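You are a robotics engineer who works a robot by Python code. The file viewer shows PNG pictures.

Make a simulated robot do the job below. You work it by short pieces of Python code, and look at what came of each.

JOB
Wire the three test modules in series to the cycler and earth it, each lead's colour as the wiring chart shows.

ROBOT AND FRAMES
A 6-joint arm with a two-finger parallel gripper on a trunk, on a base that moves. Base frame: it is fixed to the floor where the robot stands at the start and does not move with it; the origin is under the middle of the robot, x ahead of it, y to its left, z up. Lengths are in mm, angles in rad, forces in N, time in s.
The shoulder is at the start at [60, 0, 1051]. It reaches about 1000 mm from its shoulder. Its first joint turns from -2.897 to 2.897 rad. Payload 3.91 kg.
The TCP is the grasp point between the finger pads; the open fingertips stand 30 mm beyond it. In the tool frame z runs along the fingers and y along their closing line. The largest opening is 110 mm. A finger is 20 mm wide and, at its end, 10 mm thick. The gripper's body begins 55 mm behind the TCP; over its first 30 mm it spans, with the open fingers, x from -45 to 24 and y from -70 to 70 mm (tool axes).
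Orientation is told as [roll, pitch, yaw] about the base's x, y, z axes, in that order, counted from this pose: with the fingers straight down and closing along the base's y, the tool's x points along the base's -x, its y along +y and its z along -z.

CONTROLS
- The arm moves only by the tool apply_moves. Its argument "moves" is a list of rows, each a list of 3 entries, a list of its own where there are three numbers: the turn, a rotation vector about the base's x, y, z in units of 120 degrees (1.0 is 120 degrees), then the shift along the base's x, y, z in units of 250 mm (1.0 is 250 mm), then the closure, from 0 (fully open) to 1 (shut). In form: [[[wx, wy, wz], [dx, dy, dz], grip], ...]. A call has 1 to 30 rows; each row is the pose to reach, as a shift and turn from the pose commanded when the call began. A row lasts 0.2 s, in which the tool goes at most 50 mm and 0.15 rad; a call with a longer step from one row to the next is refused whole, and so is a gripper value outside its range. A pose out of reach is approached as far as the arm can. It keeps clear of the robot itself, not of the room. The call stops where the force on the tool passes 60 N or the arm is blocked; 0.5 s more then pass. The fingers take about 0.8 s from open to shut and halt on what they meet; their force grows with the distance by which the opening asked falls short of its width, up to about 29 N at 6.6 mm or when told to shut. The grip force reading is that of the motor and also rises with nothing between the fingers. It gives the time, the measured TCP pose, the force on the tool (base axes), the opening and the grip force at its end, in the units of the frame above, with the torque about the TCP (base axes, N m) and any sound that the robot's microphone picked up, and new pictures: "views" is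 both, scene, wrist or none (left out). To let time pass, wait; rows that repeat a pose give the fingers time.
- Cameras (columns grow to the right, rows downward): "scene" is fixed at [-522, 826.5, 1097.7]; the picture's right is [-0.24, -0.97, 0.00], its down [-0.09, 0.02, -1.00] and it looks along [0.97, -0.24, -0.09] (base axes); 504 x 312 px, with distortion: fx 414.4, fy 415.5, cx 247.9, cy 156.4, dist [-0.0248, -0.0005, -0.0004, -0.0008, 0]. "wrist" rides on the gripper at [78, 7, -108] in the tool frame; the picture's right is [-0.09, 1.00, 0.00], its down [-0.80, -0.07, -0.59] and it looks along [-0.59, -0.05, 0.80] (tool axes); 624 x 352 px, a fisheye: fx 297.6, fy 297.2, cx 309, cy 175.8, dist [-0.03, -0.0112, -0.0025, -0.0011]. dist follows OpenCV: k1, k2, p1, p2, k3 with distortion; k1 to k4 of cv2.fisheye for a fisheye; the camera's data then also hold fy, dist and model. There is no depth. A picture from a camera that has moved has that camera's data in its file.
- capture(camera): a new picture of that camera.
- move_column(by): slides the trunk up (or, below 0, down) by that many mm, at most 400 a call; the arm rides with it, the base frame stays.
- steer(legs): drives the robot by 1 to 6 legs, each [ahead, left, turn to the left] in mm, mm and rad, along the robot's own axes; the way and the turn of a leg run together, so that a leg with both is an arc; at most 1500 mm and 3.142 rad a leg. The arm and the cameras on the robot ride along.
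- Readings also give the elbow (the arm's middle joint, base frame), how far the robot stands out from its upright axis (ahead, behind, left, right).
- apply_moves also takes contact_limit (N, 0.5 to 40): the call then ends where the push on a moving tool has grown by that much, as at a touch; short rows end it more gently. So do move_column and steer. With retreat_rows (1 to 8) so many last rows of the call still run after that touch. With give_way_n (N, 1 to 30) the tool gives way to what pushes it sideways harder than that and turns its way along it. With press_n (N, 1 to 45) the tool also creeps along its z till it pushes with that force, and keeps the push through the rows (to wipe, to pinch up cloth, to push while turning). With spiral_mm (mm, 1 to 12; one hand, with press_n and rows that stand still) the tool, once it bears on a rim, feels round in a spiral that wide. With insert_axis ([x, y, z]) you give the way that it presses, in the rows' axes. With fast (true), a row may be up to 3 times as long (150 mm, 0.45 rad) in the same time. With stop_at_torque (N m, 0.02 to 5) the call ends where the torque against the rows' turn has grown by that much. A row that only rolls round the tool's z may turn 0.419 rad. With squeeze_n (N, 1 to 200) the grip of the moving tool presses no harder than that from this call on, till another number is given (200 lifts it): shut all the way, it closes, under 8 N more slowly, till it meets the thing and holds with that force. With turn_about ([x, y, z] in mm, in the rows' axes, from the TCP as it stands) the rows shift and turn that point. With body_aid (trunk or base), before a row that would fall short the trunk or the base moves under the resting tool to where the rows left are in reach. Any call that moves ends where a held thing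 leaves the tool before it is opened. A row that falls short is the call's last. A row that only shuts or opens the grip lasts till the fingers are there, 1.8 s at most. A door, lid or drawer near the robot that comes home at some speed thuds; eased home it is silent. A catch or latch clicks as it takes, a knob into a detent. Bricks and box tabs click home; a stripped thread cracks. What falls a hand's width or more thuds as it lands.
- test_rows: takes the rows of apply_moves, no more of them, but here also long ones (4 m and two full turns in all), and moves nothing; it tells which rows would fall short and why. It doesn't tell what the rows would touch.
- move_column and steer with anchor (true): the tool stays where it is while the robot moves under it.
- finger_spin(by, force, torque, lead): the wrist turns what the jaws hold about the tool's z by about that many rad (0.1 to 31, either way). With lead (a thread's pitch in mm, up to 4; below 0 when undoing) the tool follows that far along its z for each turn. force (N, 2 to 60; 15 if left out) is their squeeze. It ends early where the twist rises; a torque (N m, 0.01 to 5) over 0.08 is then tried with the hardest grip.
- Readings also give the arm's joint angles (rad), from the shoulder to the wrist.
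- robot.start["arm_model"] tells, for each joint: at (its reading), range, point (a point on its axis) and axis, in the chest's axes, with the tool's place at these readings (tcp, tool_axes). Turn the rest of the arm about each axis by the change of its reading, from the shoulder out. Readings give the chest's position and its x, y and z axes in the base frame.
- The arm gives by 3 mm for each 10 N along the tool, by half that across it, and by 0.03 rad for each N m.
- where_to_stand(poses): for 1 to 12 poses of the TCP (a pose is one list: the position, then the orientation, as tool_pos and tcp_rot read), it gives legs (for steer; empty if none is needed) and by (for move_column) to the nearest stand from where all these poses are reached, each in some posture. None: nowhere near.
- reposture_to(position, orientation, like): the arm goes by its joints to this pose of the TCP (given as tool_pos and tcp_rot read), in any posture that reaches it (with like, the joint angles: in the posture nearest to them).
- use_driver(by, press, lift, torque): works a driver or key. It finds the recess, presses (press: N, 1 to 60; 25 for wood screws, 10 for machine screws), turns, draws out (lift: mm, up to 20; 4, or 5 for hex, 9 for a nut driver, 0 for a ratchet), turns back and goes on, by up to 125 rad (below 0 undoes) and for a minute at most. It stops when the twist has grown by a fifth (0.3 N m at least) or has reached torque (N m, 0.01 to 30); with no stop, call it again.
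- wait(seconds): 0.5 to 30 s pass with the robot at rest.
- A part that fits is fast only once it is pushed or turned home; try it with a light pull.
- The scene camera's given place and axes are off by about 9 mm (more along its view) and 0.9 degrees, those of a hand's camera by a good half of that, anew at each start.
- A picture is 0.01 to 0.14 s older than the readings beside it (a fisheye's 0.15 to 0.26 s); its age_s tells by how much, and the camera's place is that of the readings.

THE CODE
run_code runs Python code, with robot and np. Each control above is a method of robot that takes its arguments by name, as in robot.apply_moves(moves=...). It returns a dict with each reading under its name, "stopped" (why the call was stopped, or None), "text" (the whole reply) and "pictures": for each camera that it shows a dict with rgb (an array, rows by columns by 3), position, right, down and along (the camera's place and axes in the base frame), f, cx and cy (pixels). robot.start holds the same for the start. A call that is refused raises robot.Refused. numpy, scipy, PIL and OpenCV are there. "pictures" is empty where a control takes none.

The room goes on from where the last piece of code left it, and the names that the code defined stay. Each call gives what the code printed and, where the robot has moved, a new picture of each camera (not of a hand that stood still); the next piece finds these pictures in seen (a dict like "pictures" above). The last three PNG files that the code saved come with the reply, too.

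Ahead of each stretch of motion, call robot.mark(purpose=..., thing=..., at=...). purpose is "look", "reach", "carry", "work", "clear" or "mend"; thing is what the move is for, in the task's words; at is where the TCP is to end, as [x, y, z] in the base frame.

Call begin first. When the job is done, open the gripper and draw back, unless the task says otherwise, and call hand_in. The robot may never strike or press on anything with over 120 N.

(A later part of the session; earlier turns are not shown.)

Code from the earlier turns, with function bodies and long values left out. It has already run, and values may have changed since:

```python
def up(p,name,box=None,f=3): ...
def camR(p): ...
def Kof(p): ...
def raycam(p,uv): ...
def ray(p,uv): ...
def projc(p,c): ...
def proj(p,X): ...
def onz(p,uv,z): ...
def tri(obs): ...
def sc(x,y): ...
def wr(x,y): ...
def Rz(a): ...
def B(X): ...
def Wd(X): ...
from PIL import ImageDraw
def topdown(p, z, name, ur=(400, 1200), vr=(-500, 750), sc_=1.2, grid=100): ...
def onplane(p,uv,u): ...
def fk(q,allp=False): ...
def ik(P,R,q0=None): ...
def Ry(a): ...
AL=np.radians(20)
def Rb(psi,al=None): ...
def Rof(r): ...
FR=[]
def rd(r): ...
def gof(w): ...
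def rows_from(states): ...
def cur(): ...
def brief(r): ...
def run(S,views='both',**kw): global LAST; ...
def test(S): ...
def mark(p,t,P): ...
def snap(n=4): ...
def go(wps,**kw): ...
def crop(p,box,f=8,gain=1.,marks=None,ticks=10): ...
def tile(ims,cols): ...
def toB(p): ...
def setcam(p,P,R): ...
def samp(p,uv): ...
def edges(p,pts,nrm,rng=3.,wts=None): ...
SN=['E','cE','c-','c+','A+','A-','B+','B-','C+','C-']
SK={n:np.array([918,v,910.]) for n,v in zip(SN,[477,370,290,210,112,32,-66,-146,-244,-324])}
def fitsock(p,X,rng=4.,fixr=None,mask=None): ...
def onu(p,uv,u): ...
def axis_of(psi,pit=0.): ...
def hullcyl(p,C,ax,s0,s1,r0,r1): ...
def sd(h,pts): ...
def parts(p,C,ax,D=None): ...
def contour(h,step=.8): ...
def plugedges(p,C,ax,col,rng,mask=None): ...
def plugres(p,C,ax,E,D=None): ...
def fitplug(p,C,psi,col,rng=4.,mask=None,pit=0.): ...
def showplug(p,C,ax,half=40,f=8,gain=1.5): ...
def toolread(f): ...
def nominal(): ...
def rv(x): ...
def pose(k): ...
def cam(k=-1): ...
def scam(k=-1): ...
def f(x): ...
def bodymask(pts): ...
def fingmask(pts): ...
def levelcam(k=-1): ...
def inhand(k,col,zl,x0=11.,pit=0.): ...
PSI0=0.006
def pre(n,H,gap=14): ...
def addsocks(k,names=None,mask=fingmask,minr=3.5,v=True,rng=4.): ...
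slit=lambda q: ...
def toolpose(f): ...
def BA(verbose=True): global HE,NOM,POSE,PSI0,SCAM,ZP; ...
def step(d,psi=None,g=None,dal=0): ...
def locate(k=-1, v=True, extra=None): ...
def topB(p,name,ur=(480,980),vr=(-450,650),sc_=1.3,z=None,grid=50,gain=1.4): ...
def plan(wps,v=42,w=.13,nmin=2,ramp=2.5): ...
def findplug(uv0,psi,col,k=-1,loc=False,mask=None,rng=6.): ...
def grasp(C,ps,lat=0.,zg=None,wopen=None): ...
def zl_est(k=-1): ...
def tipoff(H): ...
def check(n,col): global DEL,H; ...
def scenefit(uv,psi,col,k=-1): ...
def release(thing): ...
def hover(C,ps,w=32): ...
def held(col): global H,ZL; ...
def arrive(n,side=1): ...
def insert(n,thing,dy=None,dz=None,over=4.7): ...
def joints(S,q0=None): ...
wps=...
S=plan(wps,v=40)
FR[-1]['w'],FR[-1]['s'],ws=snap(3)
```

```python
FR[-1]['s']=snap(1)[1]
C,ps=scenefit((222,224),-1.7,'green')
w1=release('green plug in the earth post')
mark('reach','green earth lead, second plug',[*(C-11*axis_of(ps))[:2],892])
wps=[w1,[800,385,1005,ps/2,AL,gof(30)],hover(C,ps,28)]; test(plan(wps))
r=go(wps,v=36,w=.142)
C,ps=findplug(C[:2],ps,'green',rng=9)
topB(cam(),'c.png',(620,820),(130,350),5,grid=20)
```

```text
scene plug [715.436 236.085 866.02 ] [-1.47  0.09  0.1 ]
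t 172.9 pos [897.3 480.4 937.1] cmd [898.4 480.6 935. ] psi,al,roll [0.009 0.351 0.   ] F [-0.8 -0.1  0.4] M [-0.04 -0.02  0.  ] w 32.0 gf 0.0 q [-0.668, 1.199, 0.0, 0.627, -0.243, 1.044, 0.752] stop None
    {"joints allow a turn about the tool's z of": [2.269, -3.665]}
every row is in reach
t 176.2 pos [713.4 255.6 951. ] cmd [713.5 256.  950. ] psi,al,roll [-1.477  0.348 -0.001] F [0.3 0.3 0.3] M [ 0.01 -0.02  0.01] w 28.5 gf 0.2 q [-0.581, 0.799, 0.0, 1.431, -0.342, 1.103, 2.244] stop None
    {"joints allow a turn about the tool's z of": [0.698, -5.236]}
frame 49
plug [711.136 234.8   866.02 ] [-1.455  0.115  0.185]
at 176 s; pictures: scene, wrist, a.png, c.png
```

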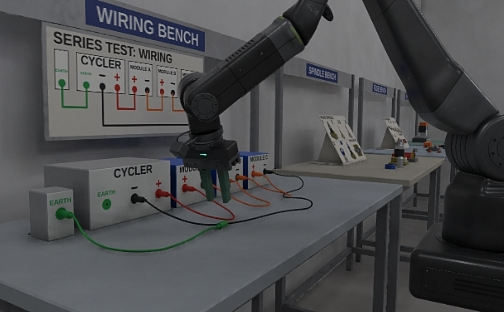

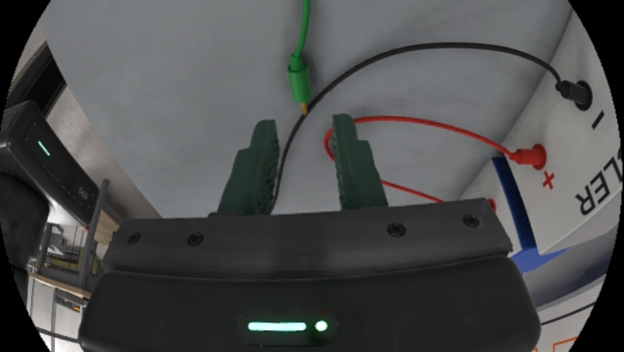

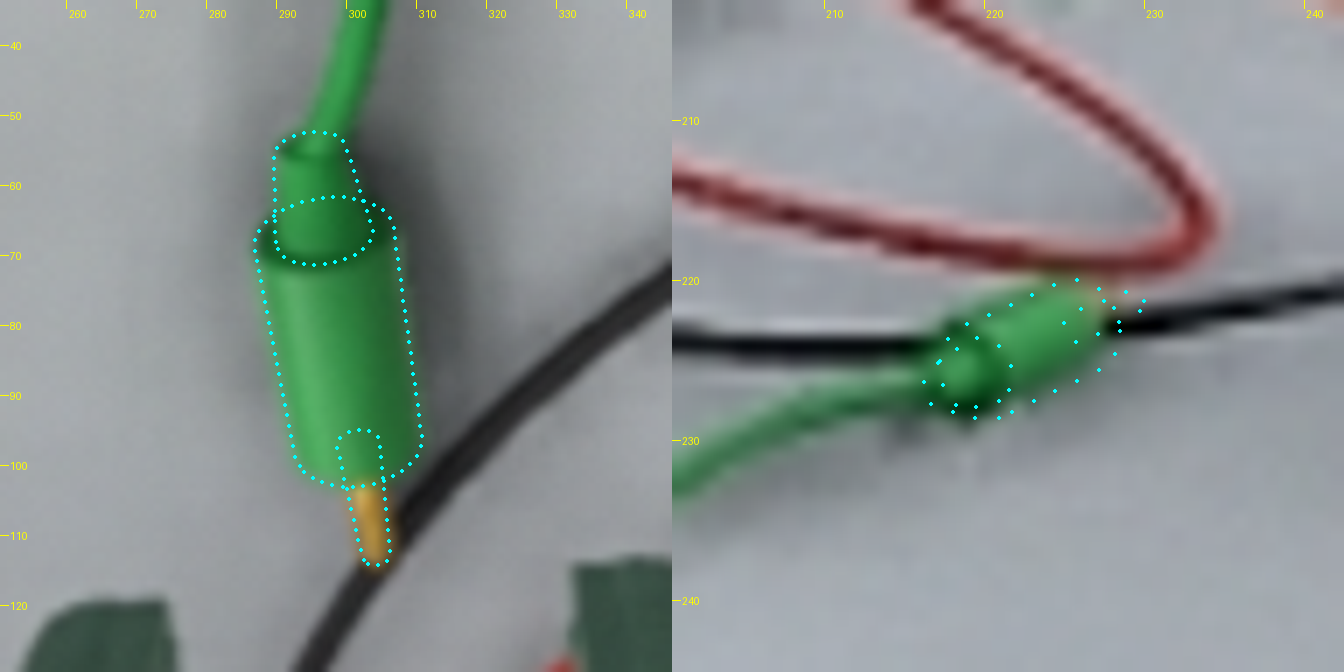

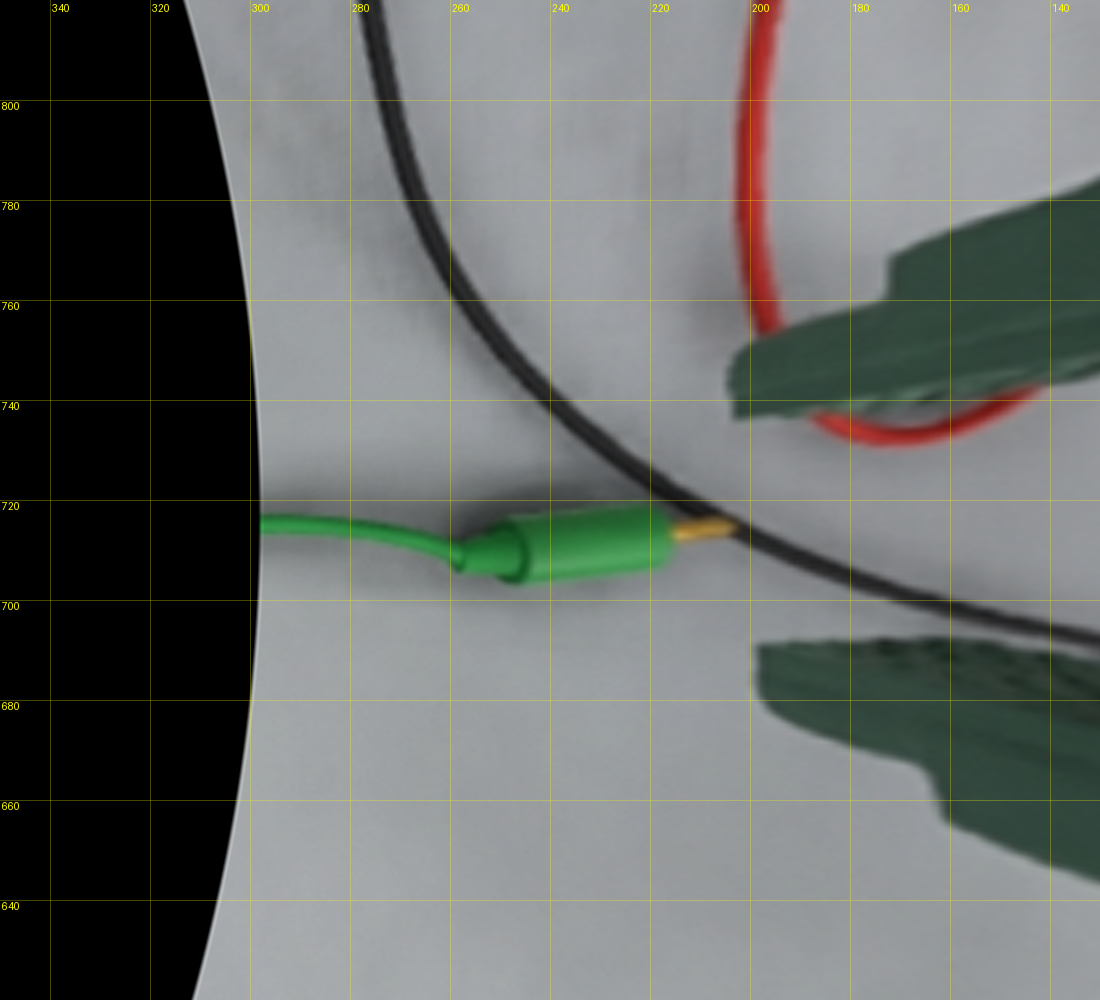

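```python
r=grasp(C-1.8*axis_of(ps)+[.8,0,0],ps,wopen=24)
if held('green') and abs(LAST['ft_force'][2])<4:
    a=cur(); mark('carry','green earth lead, second plug to cycler earth',SK['cE']+[-26,0,26.5])
    wps=[[a[0]+1,a[1]+12,928,a[3]+.06,AL,1],[765,325,985,-.7,AL,1]]+arrive('cE',-1)
    test(plan(wps,v=26,w=.13)); r=go(wps,v=26,w=.13)
    check('cE','green')
```

```text
t 178.2 pos [710.7 247.9 894.3] cmd [710.5 247.5 891.8] psi,al,roll [-1.457  0.352 -0.005] F [ 0.4 -0.1 -0.3] M [ 0.01  0.01 -0.02] w 12.9 gf 29.1 q [-0.571, 0.885, 0.0, 1.484, -0.379, 0.972, 2.274] stop None
    {"joints allow a turn about the tool's z of": [0.698, -5.236]}
frame 50
grasp z 893.2859159321589 first grasp 892.3456590533349
in hand [ 12.362  -0.503 -27.118] [ 0.004 -0.336  0.308]
held True
every row is in reach
t 182.1 pos [874.3 370.7 936.8] cmd [875.6 371.1 935.2] psi,al,roll [0.012 0.347 0.   ] F [ 0.6  0.  -0.4] M [ 0.   -0.01 -0.01] w 12.9 gf 28.5 q [-0.559, 1.019, 0.0, 1.004, -0.244, 0.829, 0.688] stop None
    {"joints allow a turn about the tool's z of": [2.269, -3.665]}
frame 51
locate ['E', 'cE', 'c-', 'c+', 'A+'] [-0.29 -0.31  0.36  0.   -0.   -0.06] res 0.1725
in hand [ 11.96   -0.282 -27.118] [-0.001 -0.368  0.279]
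hole rel [ 50.678  -0.53  -28.153] tip [ 42.862  -0.3   -27.118] delta [ 7.816 -0.23  -1.035]
at 182 s; pictures: scene, wrist, b.png, a.png
```

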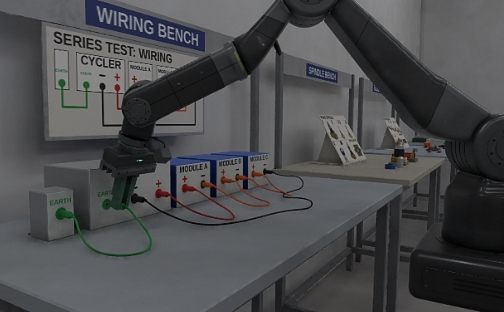

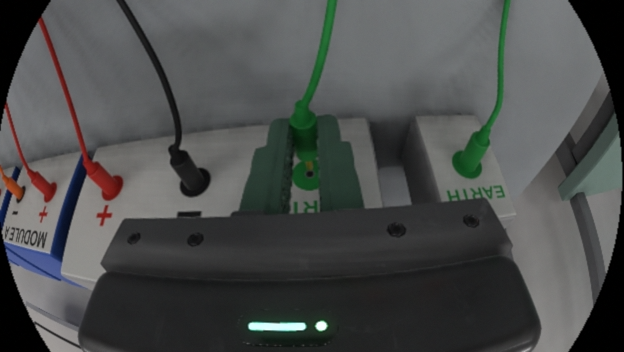

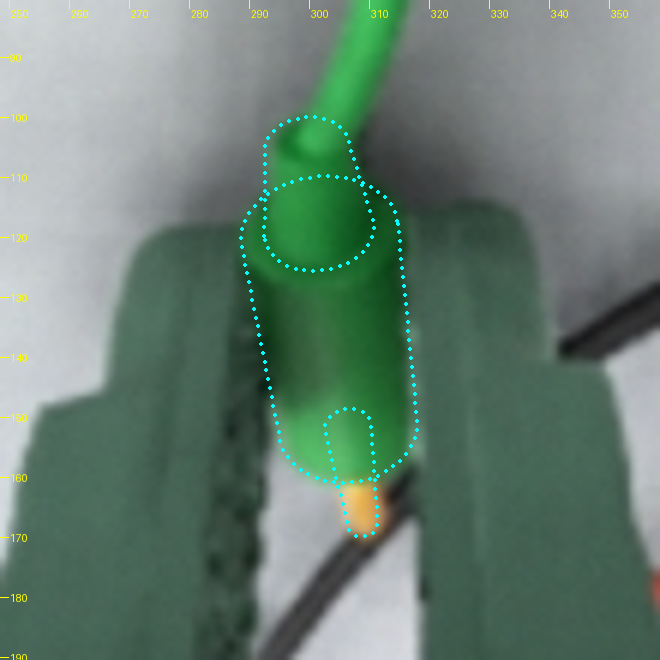

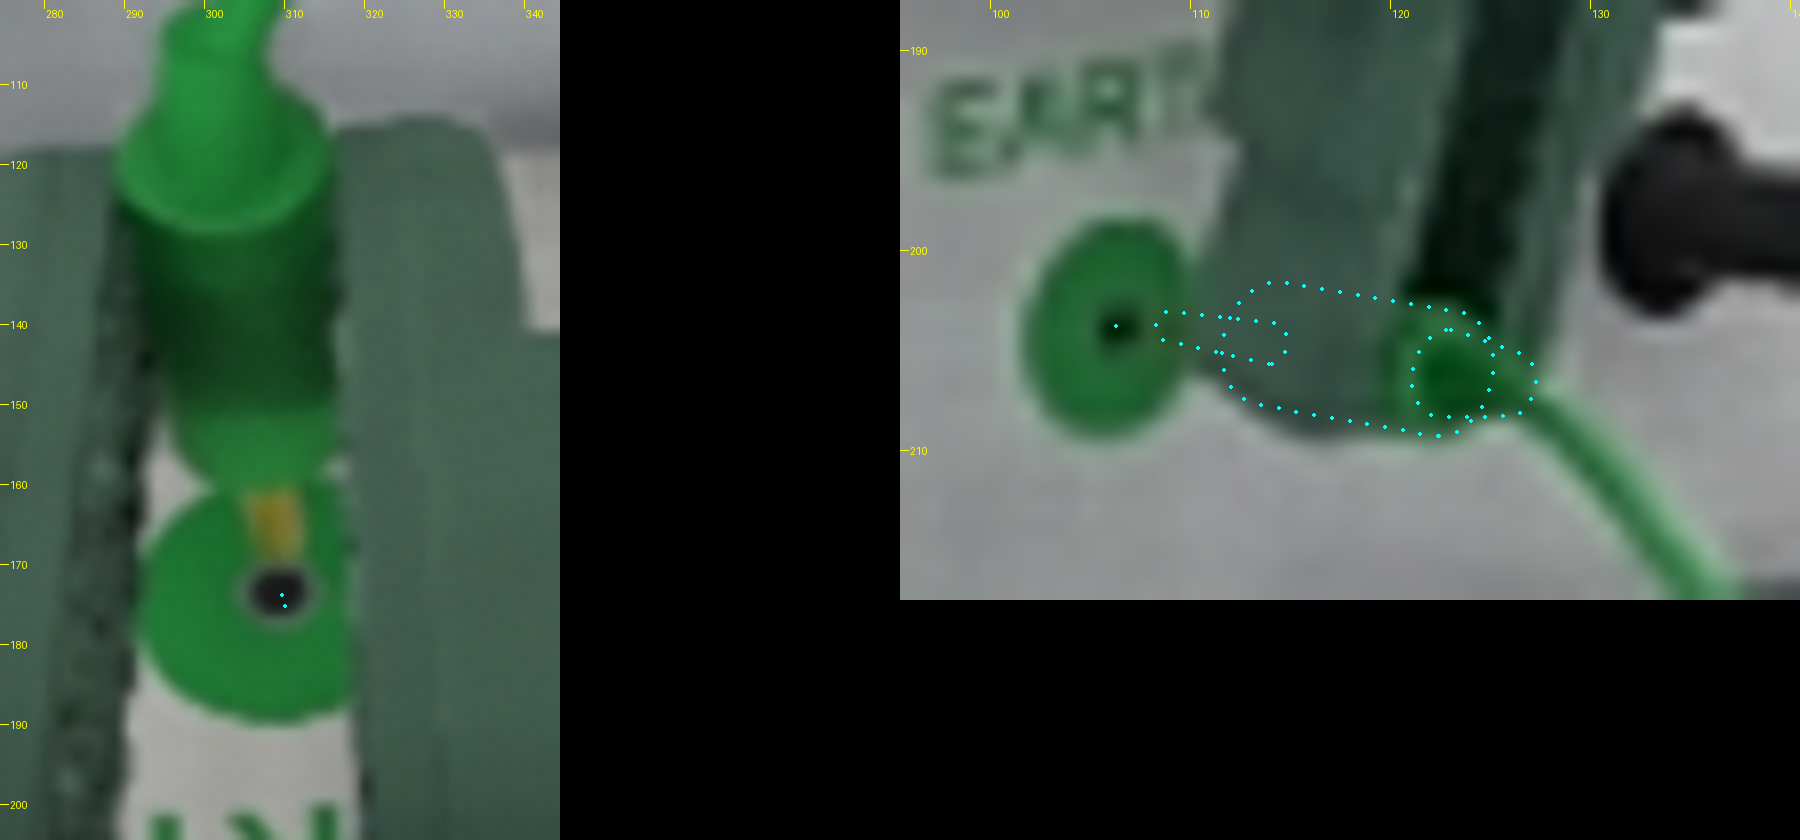

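```python
ok=insert('cE','green plug into cycler earth',dz=-.8)
if ok and B(LAST['ft_force'])[0]>2:
    a=step([2,0,0],g=gof(32)); END=[690,200,1110]
    mark('clear','green plug in cycler earth',END); run([a],views=None)
    r=go([[a[0]-14,a[1],a[2]+36,a[3],AL,a[5]],[800,310,1050,0,AL,gof(75)],[*END,0,AL,0]],v=36)
    up(np.clip(FR[-1]['w']['rgb']*1.3,0,255)[::-1,::-1],'a.png',None,2.6)
    crop(FR[-1]['s'],(20,140,330,270),5,1.7,ticks=0).save('b.png')
```

```text
t 184.1 pos [900.1 372.  936.5] cmd [904.7 371.2 934.4] psi,al,roll [ 0.01   0.342 -0.003] F [-14.5  -3.2   1.7] M [-0.05  0.2  -0.07] w 12.9 gf 29.3 q [-0.539, 1.075, 0.0, 0.883, -0.222, 0.899, 0.644] stop None
    {"joints allow a turn about the tool's z of": [2.269, -3.665], 'heard': 'snap'}
t 184.8 pos [899.7 371.8 936. ] cmd [896.8 371.1 934.4] psi,al,roll [ 0.009  0.356 -0.   ] F [5.4 2.  0. ] M [ 0.03 -0.17  0.01] w 12.9 gf 29.4 q [-0.541, 1.061, 0.0, 0.916, -0.232, 0.864, 0.656] stop None
    {"joints allow a turn about the tool's z of": [2.269, -3.665]}
frame 52
locate ['E', 'c-', 'c+', 'A+'] [ 0.61 -0.55  0.43 -0.12 -0.01 -0.01] res 0.1575
hole rel [ 26.386  -0.241 -27.638] body front 25.86247387535338 pull 5.417552189816661
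t 185.6 pos [897.  371.6 935.7] cmd [898.8 371.1 934.4] psi,al,roll [ 0.012  0.348 -0.005] F [-0.4  0.5 -0.4] M [ 0.01  0.   -0.01] w 31.5 gf 0.0 q [-0.543, 1.066, 0.0, 0.906, -0.23, 0.88, 0.653] stop None
    {"joints allow a turn about the tool's z of": [2.269, -3.665]}
t 189.4 pos [ 689.5  199.6 1112.1] cmd [ 690.  200. 1110.] psi,al,roll [0.001 0.35  0.003] F [ 0.  -0.3 -0.8] M [ 0.01  0.03 -0.03] w 107.8 gf 0.2 q [-0.445, 0.33, 0.0, 1.625, -0.187, 0.876, 0.541] stop None
    {"joints allow a turn about the tool's z of": [2.443, -3.491]}
frame 53
at 189 s; pictures: scene, wrist, a.png, b.png
```

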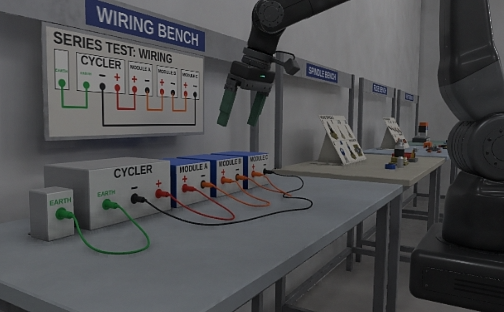

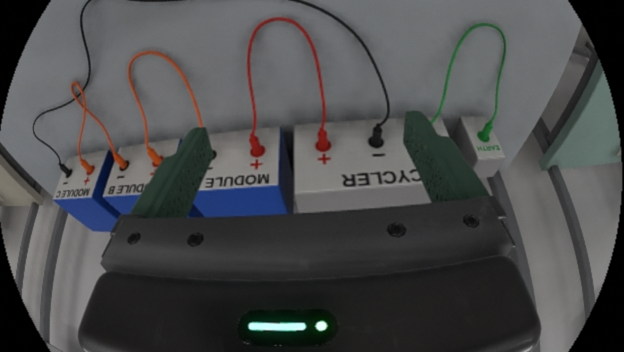

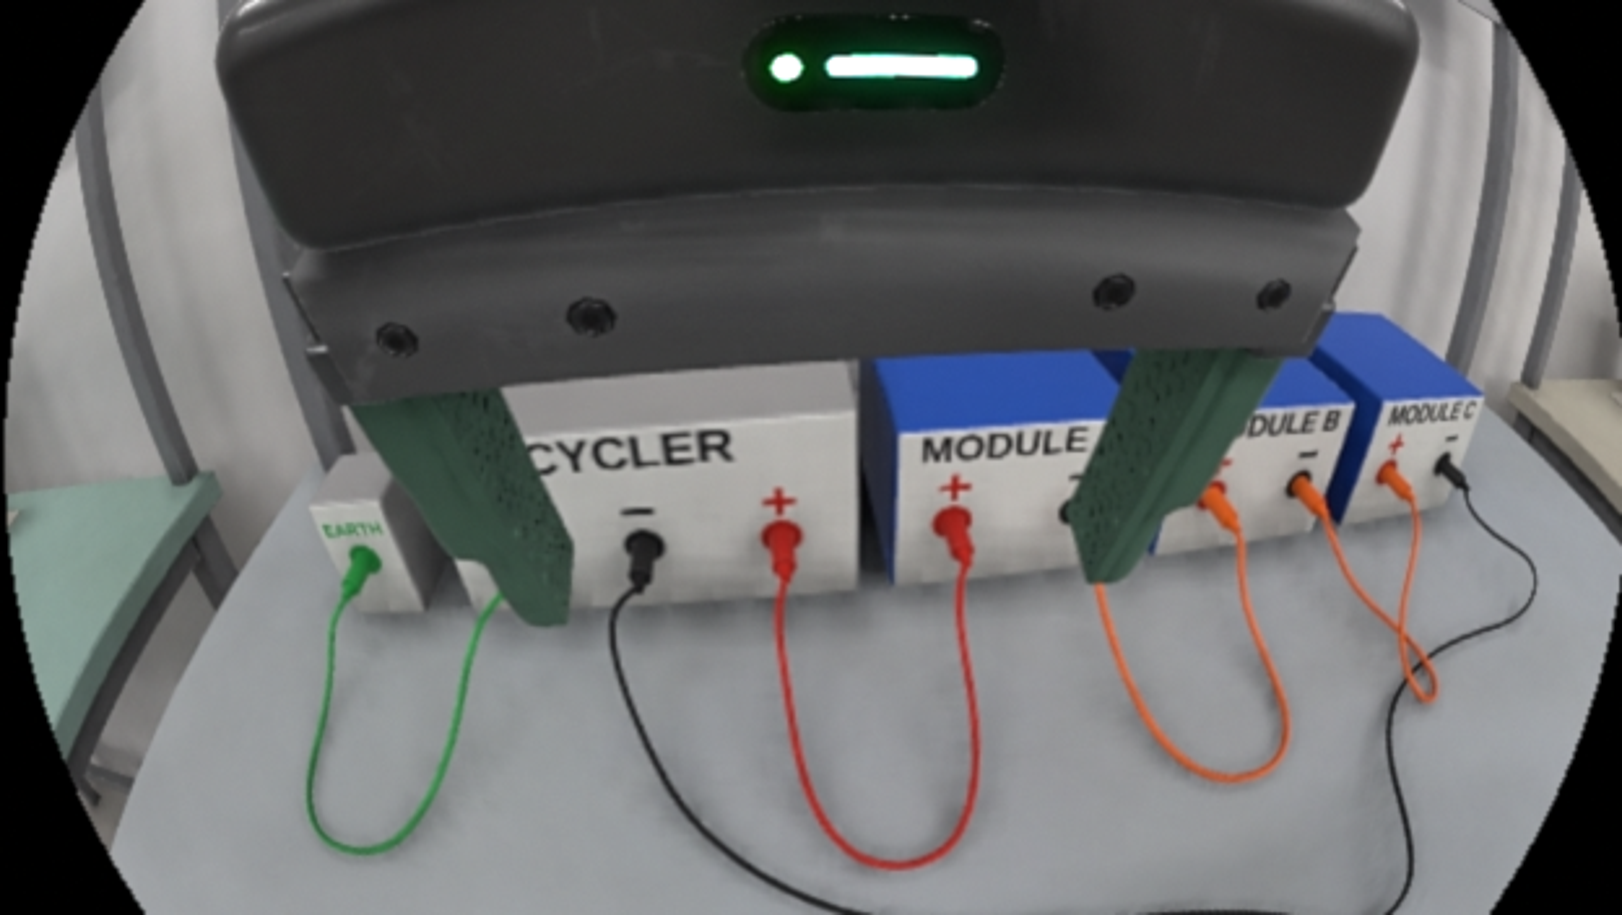

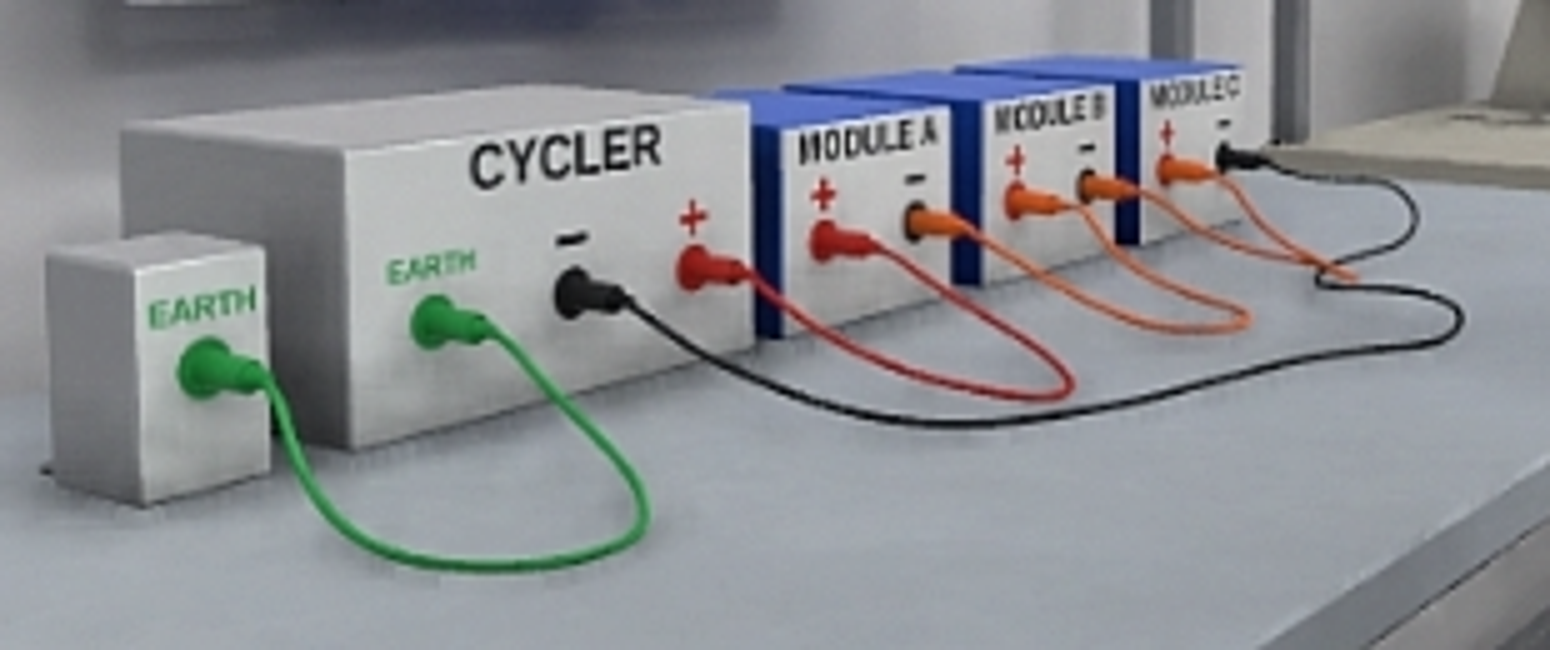

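```python
ims=[];ax=axis_of(PSI0)
def seat(p,n,half,f):
    Cs=SK[n]-13.6*ax; c=proj(p,Cs).astype(int); Hh=parts(p,Cs,ax)
    im=crop(p,(c[0]-half,c[1]-half,c[0]+half,c[1]+half),f,1.8,np.concatenate([contour(Hh[j],2. if half>20 else 1.2)[0] for j in(0,2)]),ticks=0); ImageDraw.Draw(im).text((4,4),n,fill=(255,255,0)); return im
for n,k in [('E',52),('c-',52),('c+',34),('A+',52),('A-',34),('B+',39),('B-',43),('C+',44),('C-',43)]:
    POSE[k]=locate(k,v=False); ims.append(seat(cam(k),n,36,4))
for n in SN: ims.append(seat(scam(),n,16,9))
tile(ims,5).save('a.png')
```

```text
at 189 s; pictures: a.png
```

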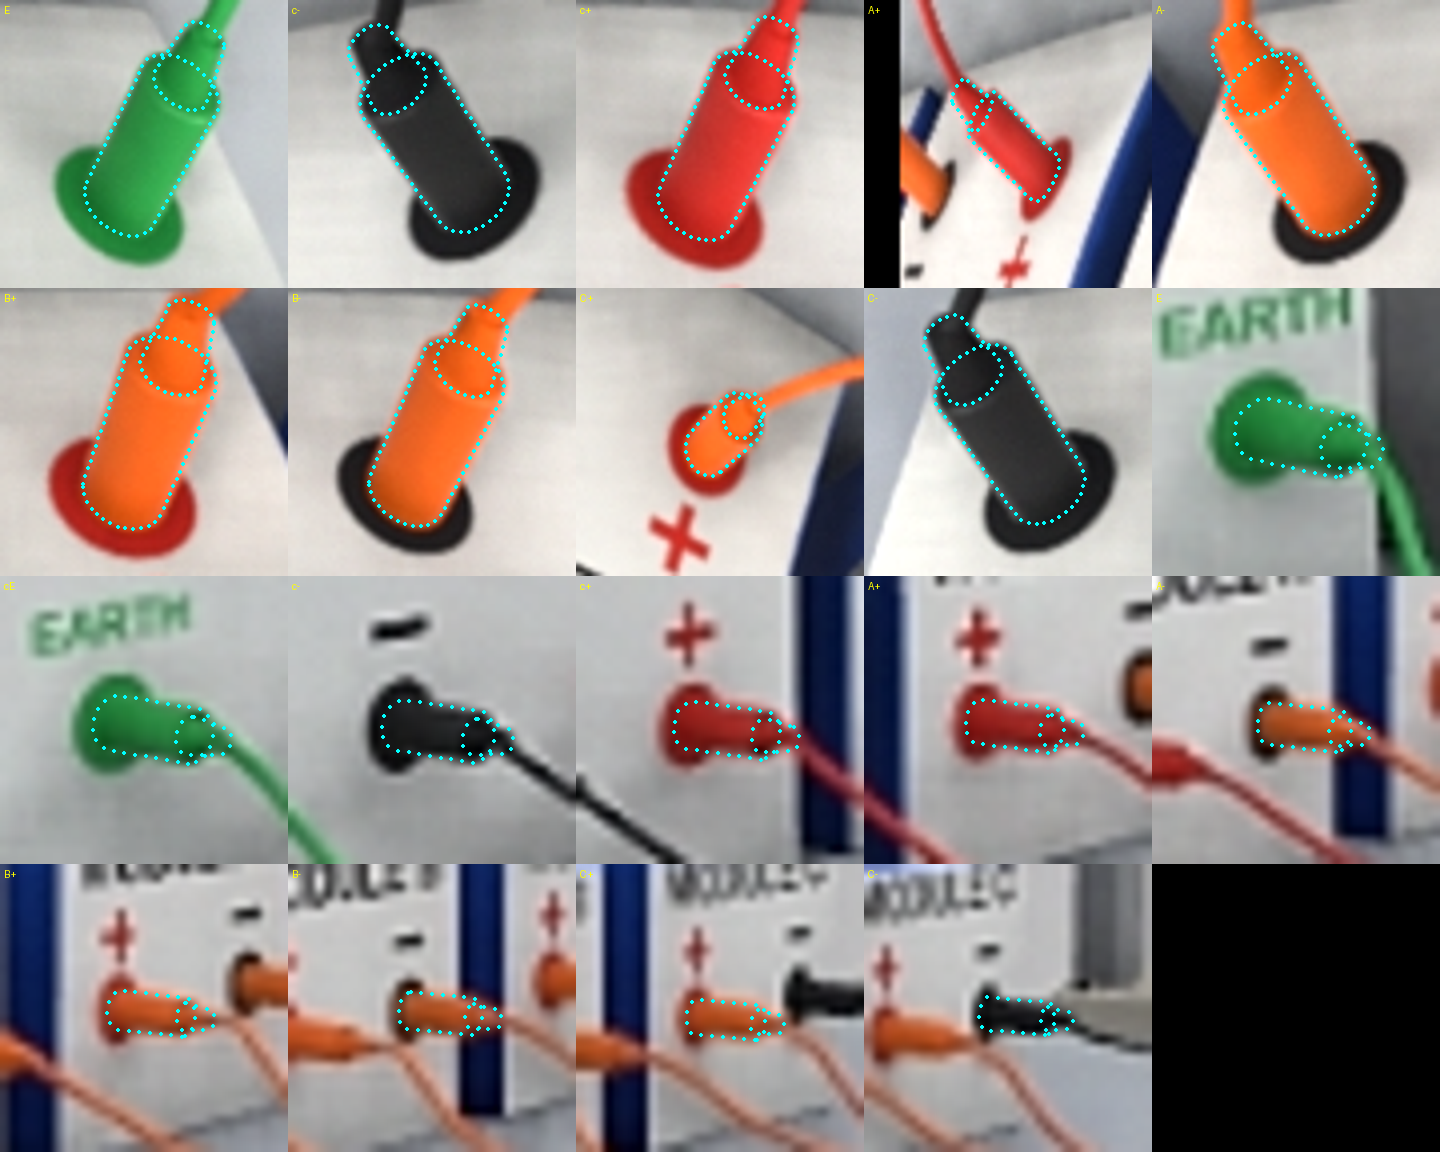

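Request:
hand_in()

```text
Handed in.
```

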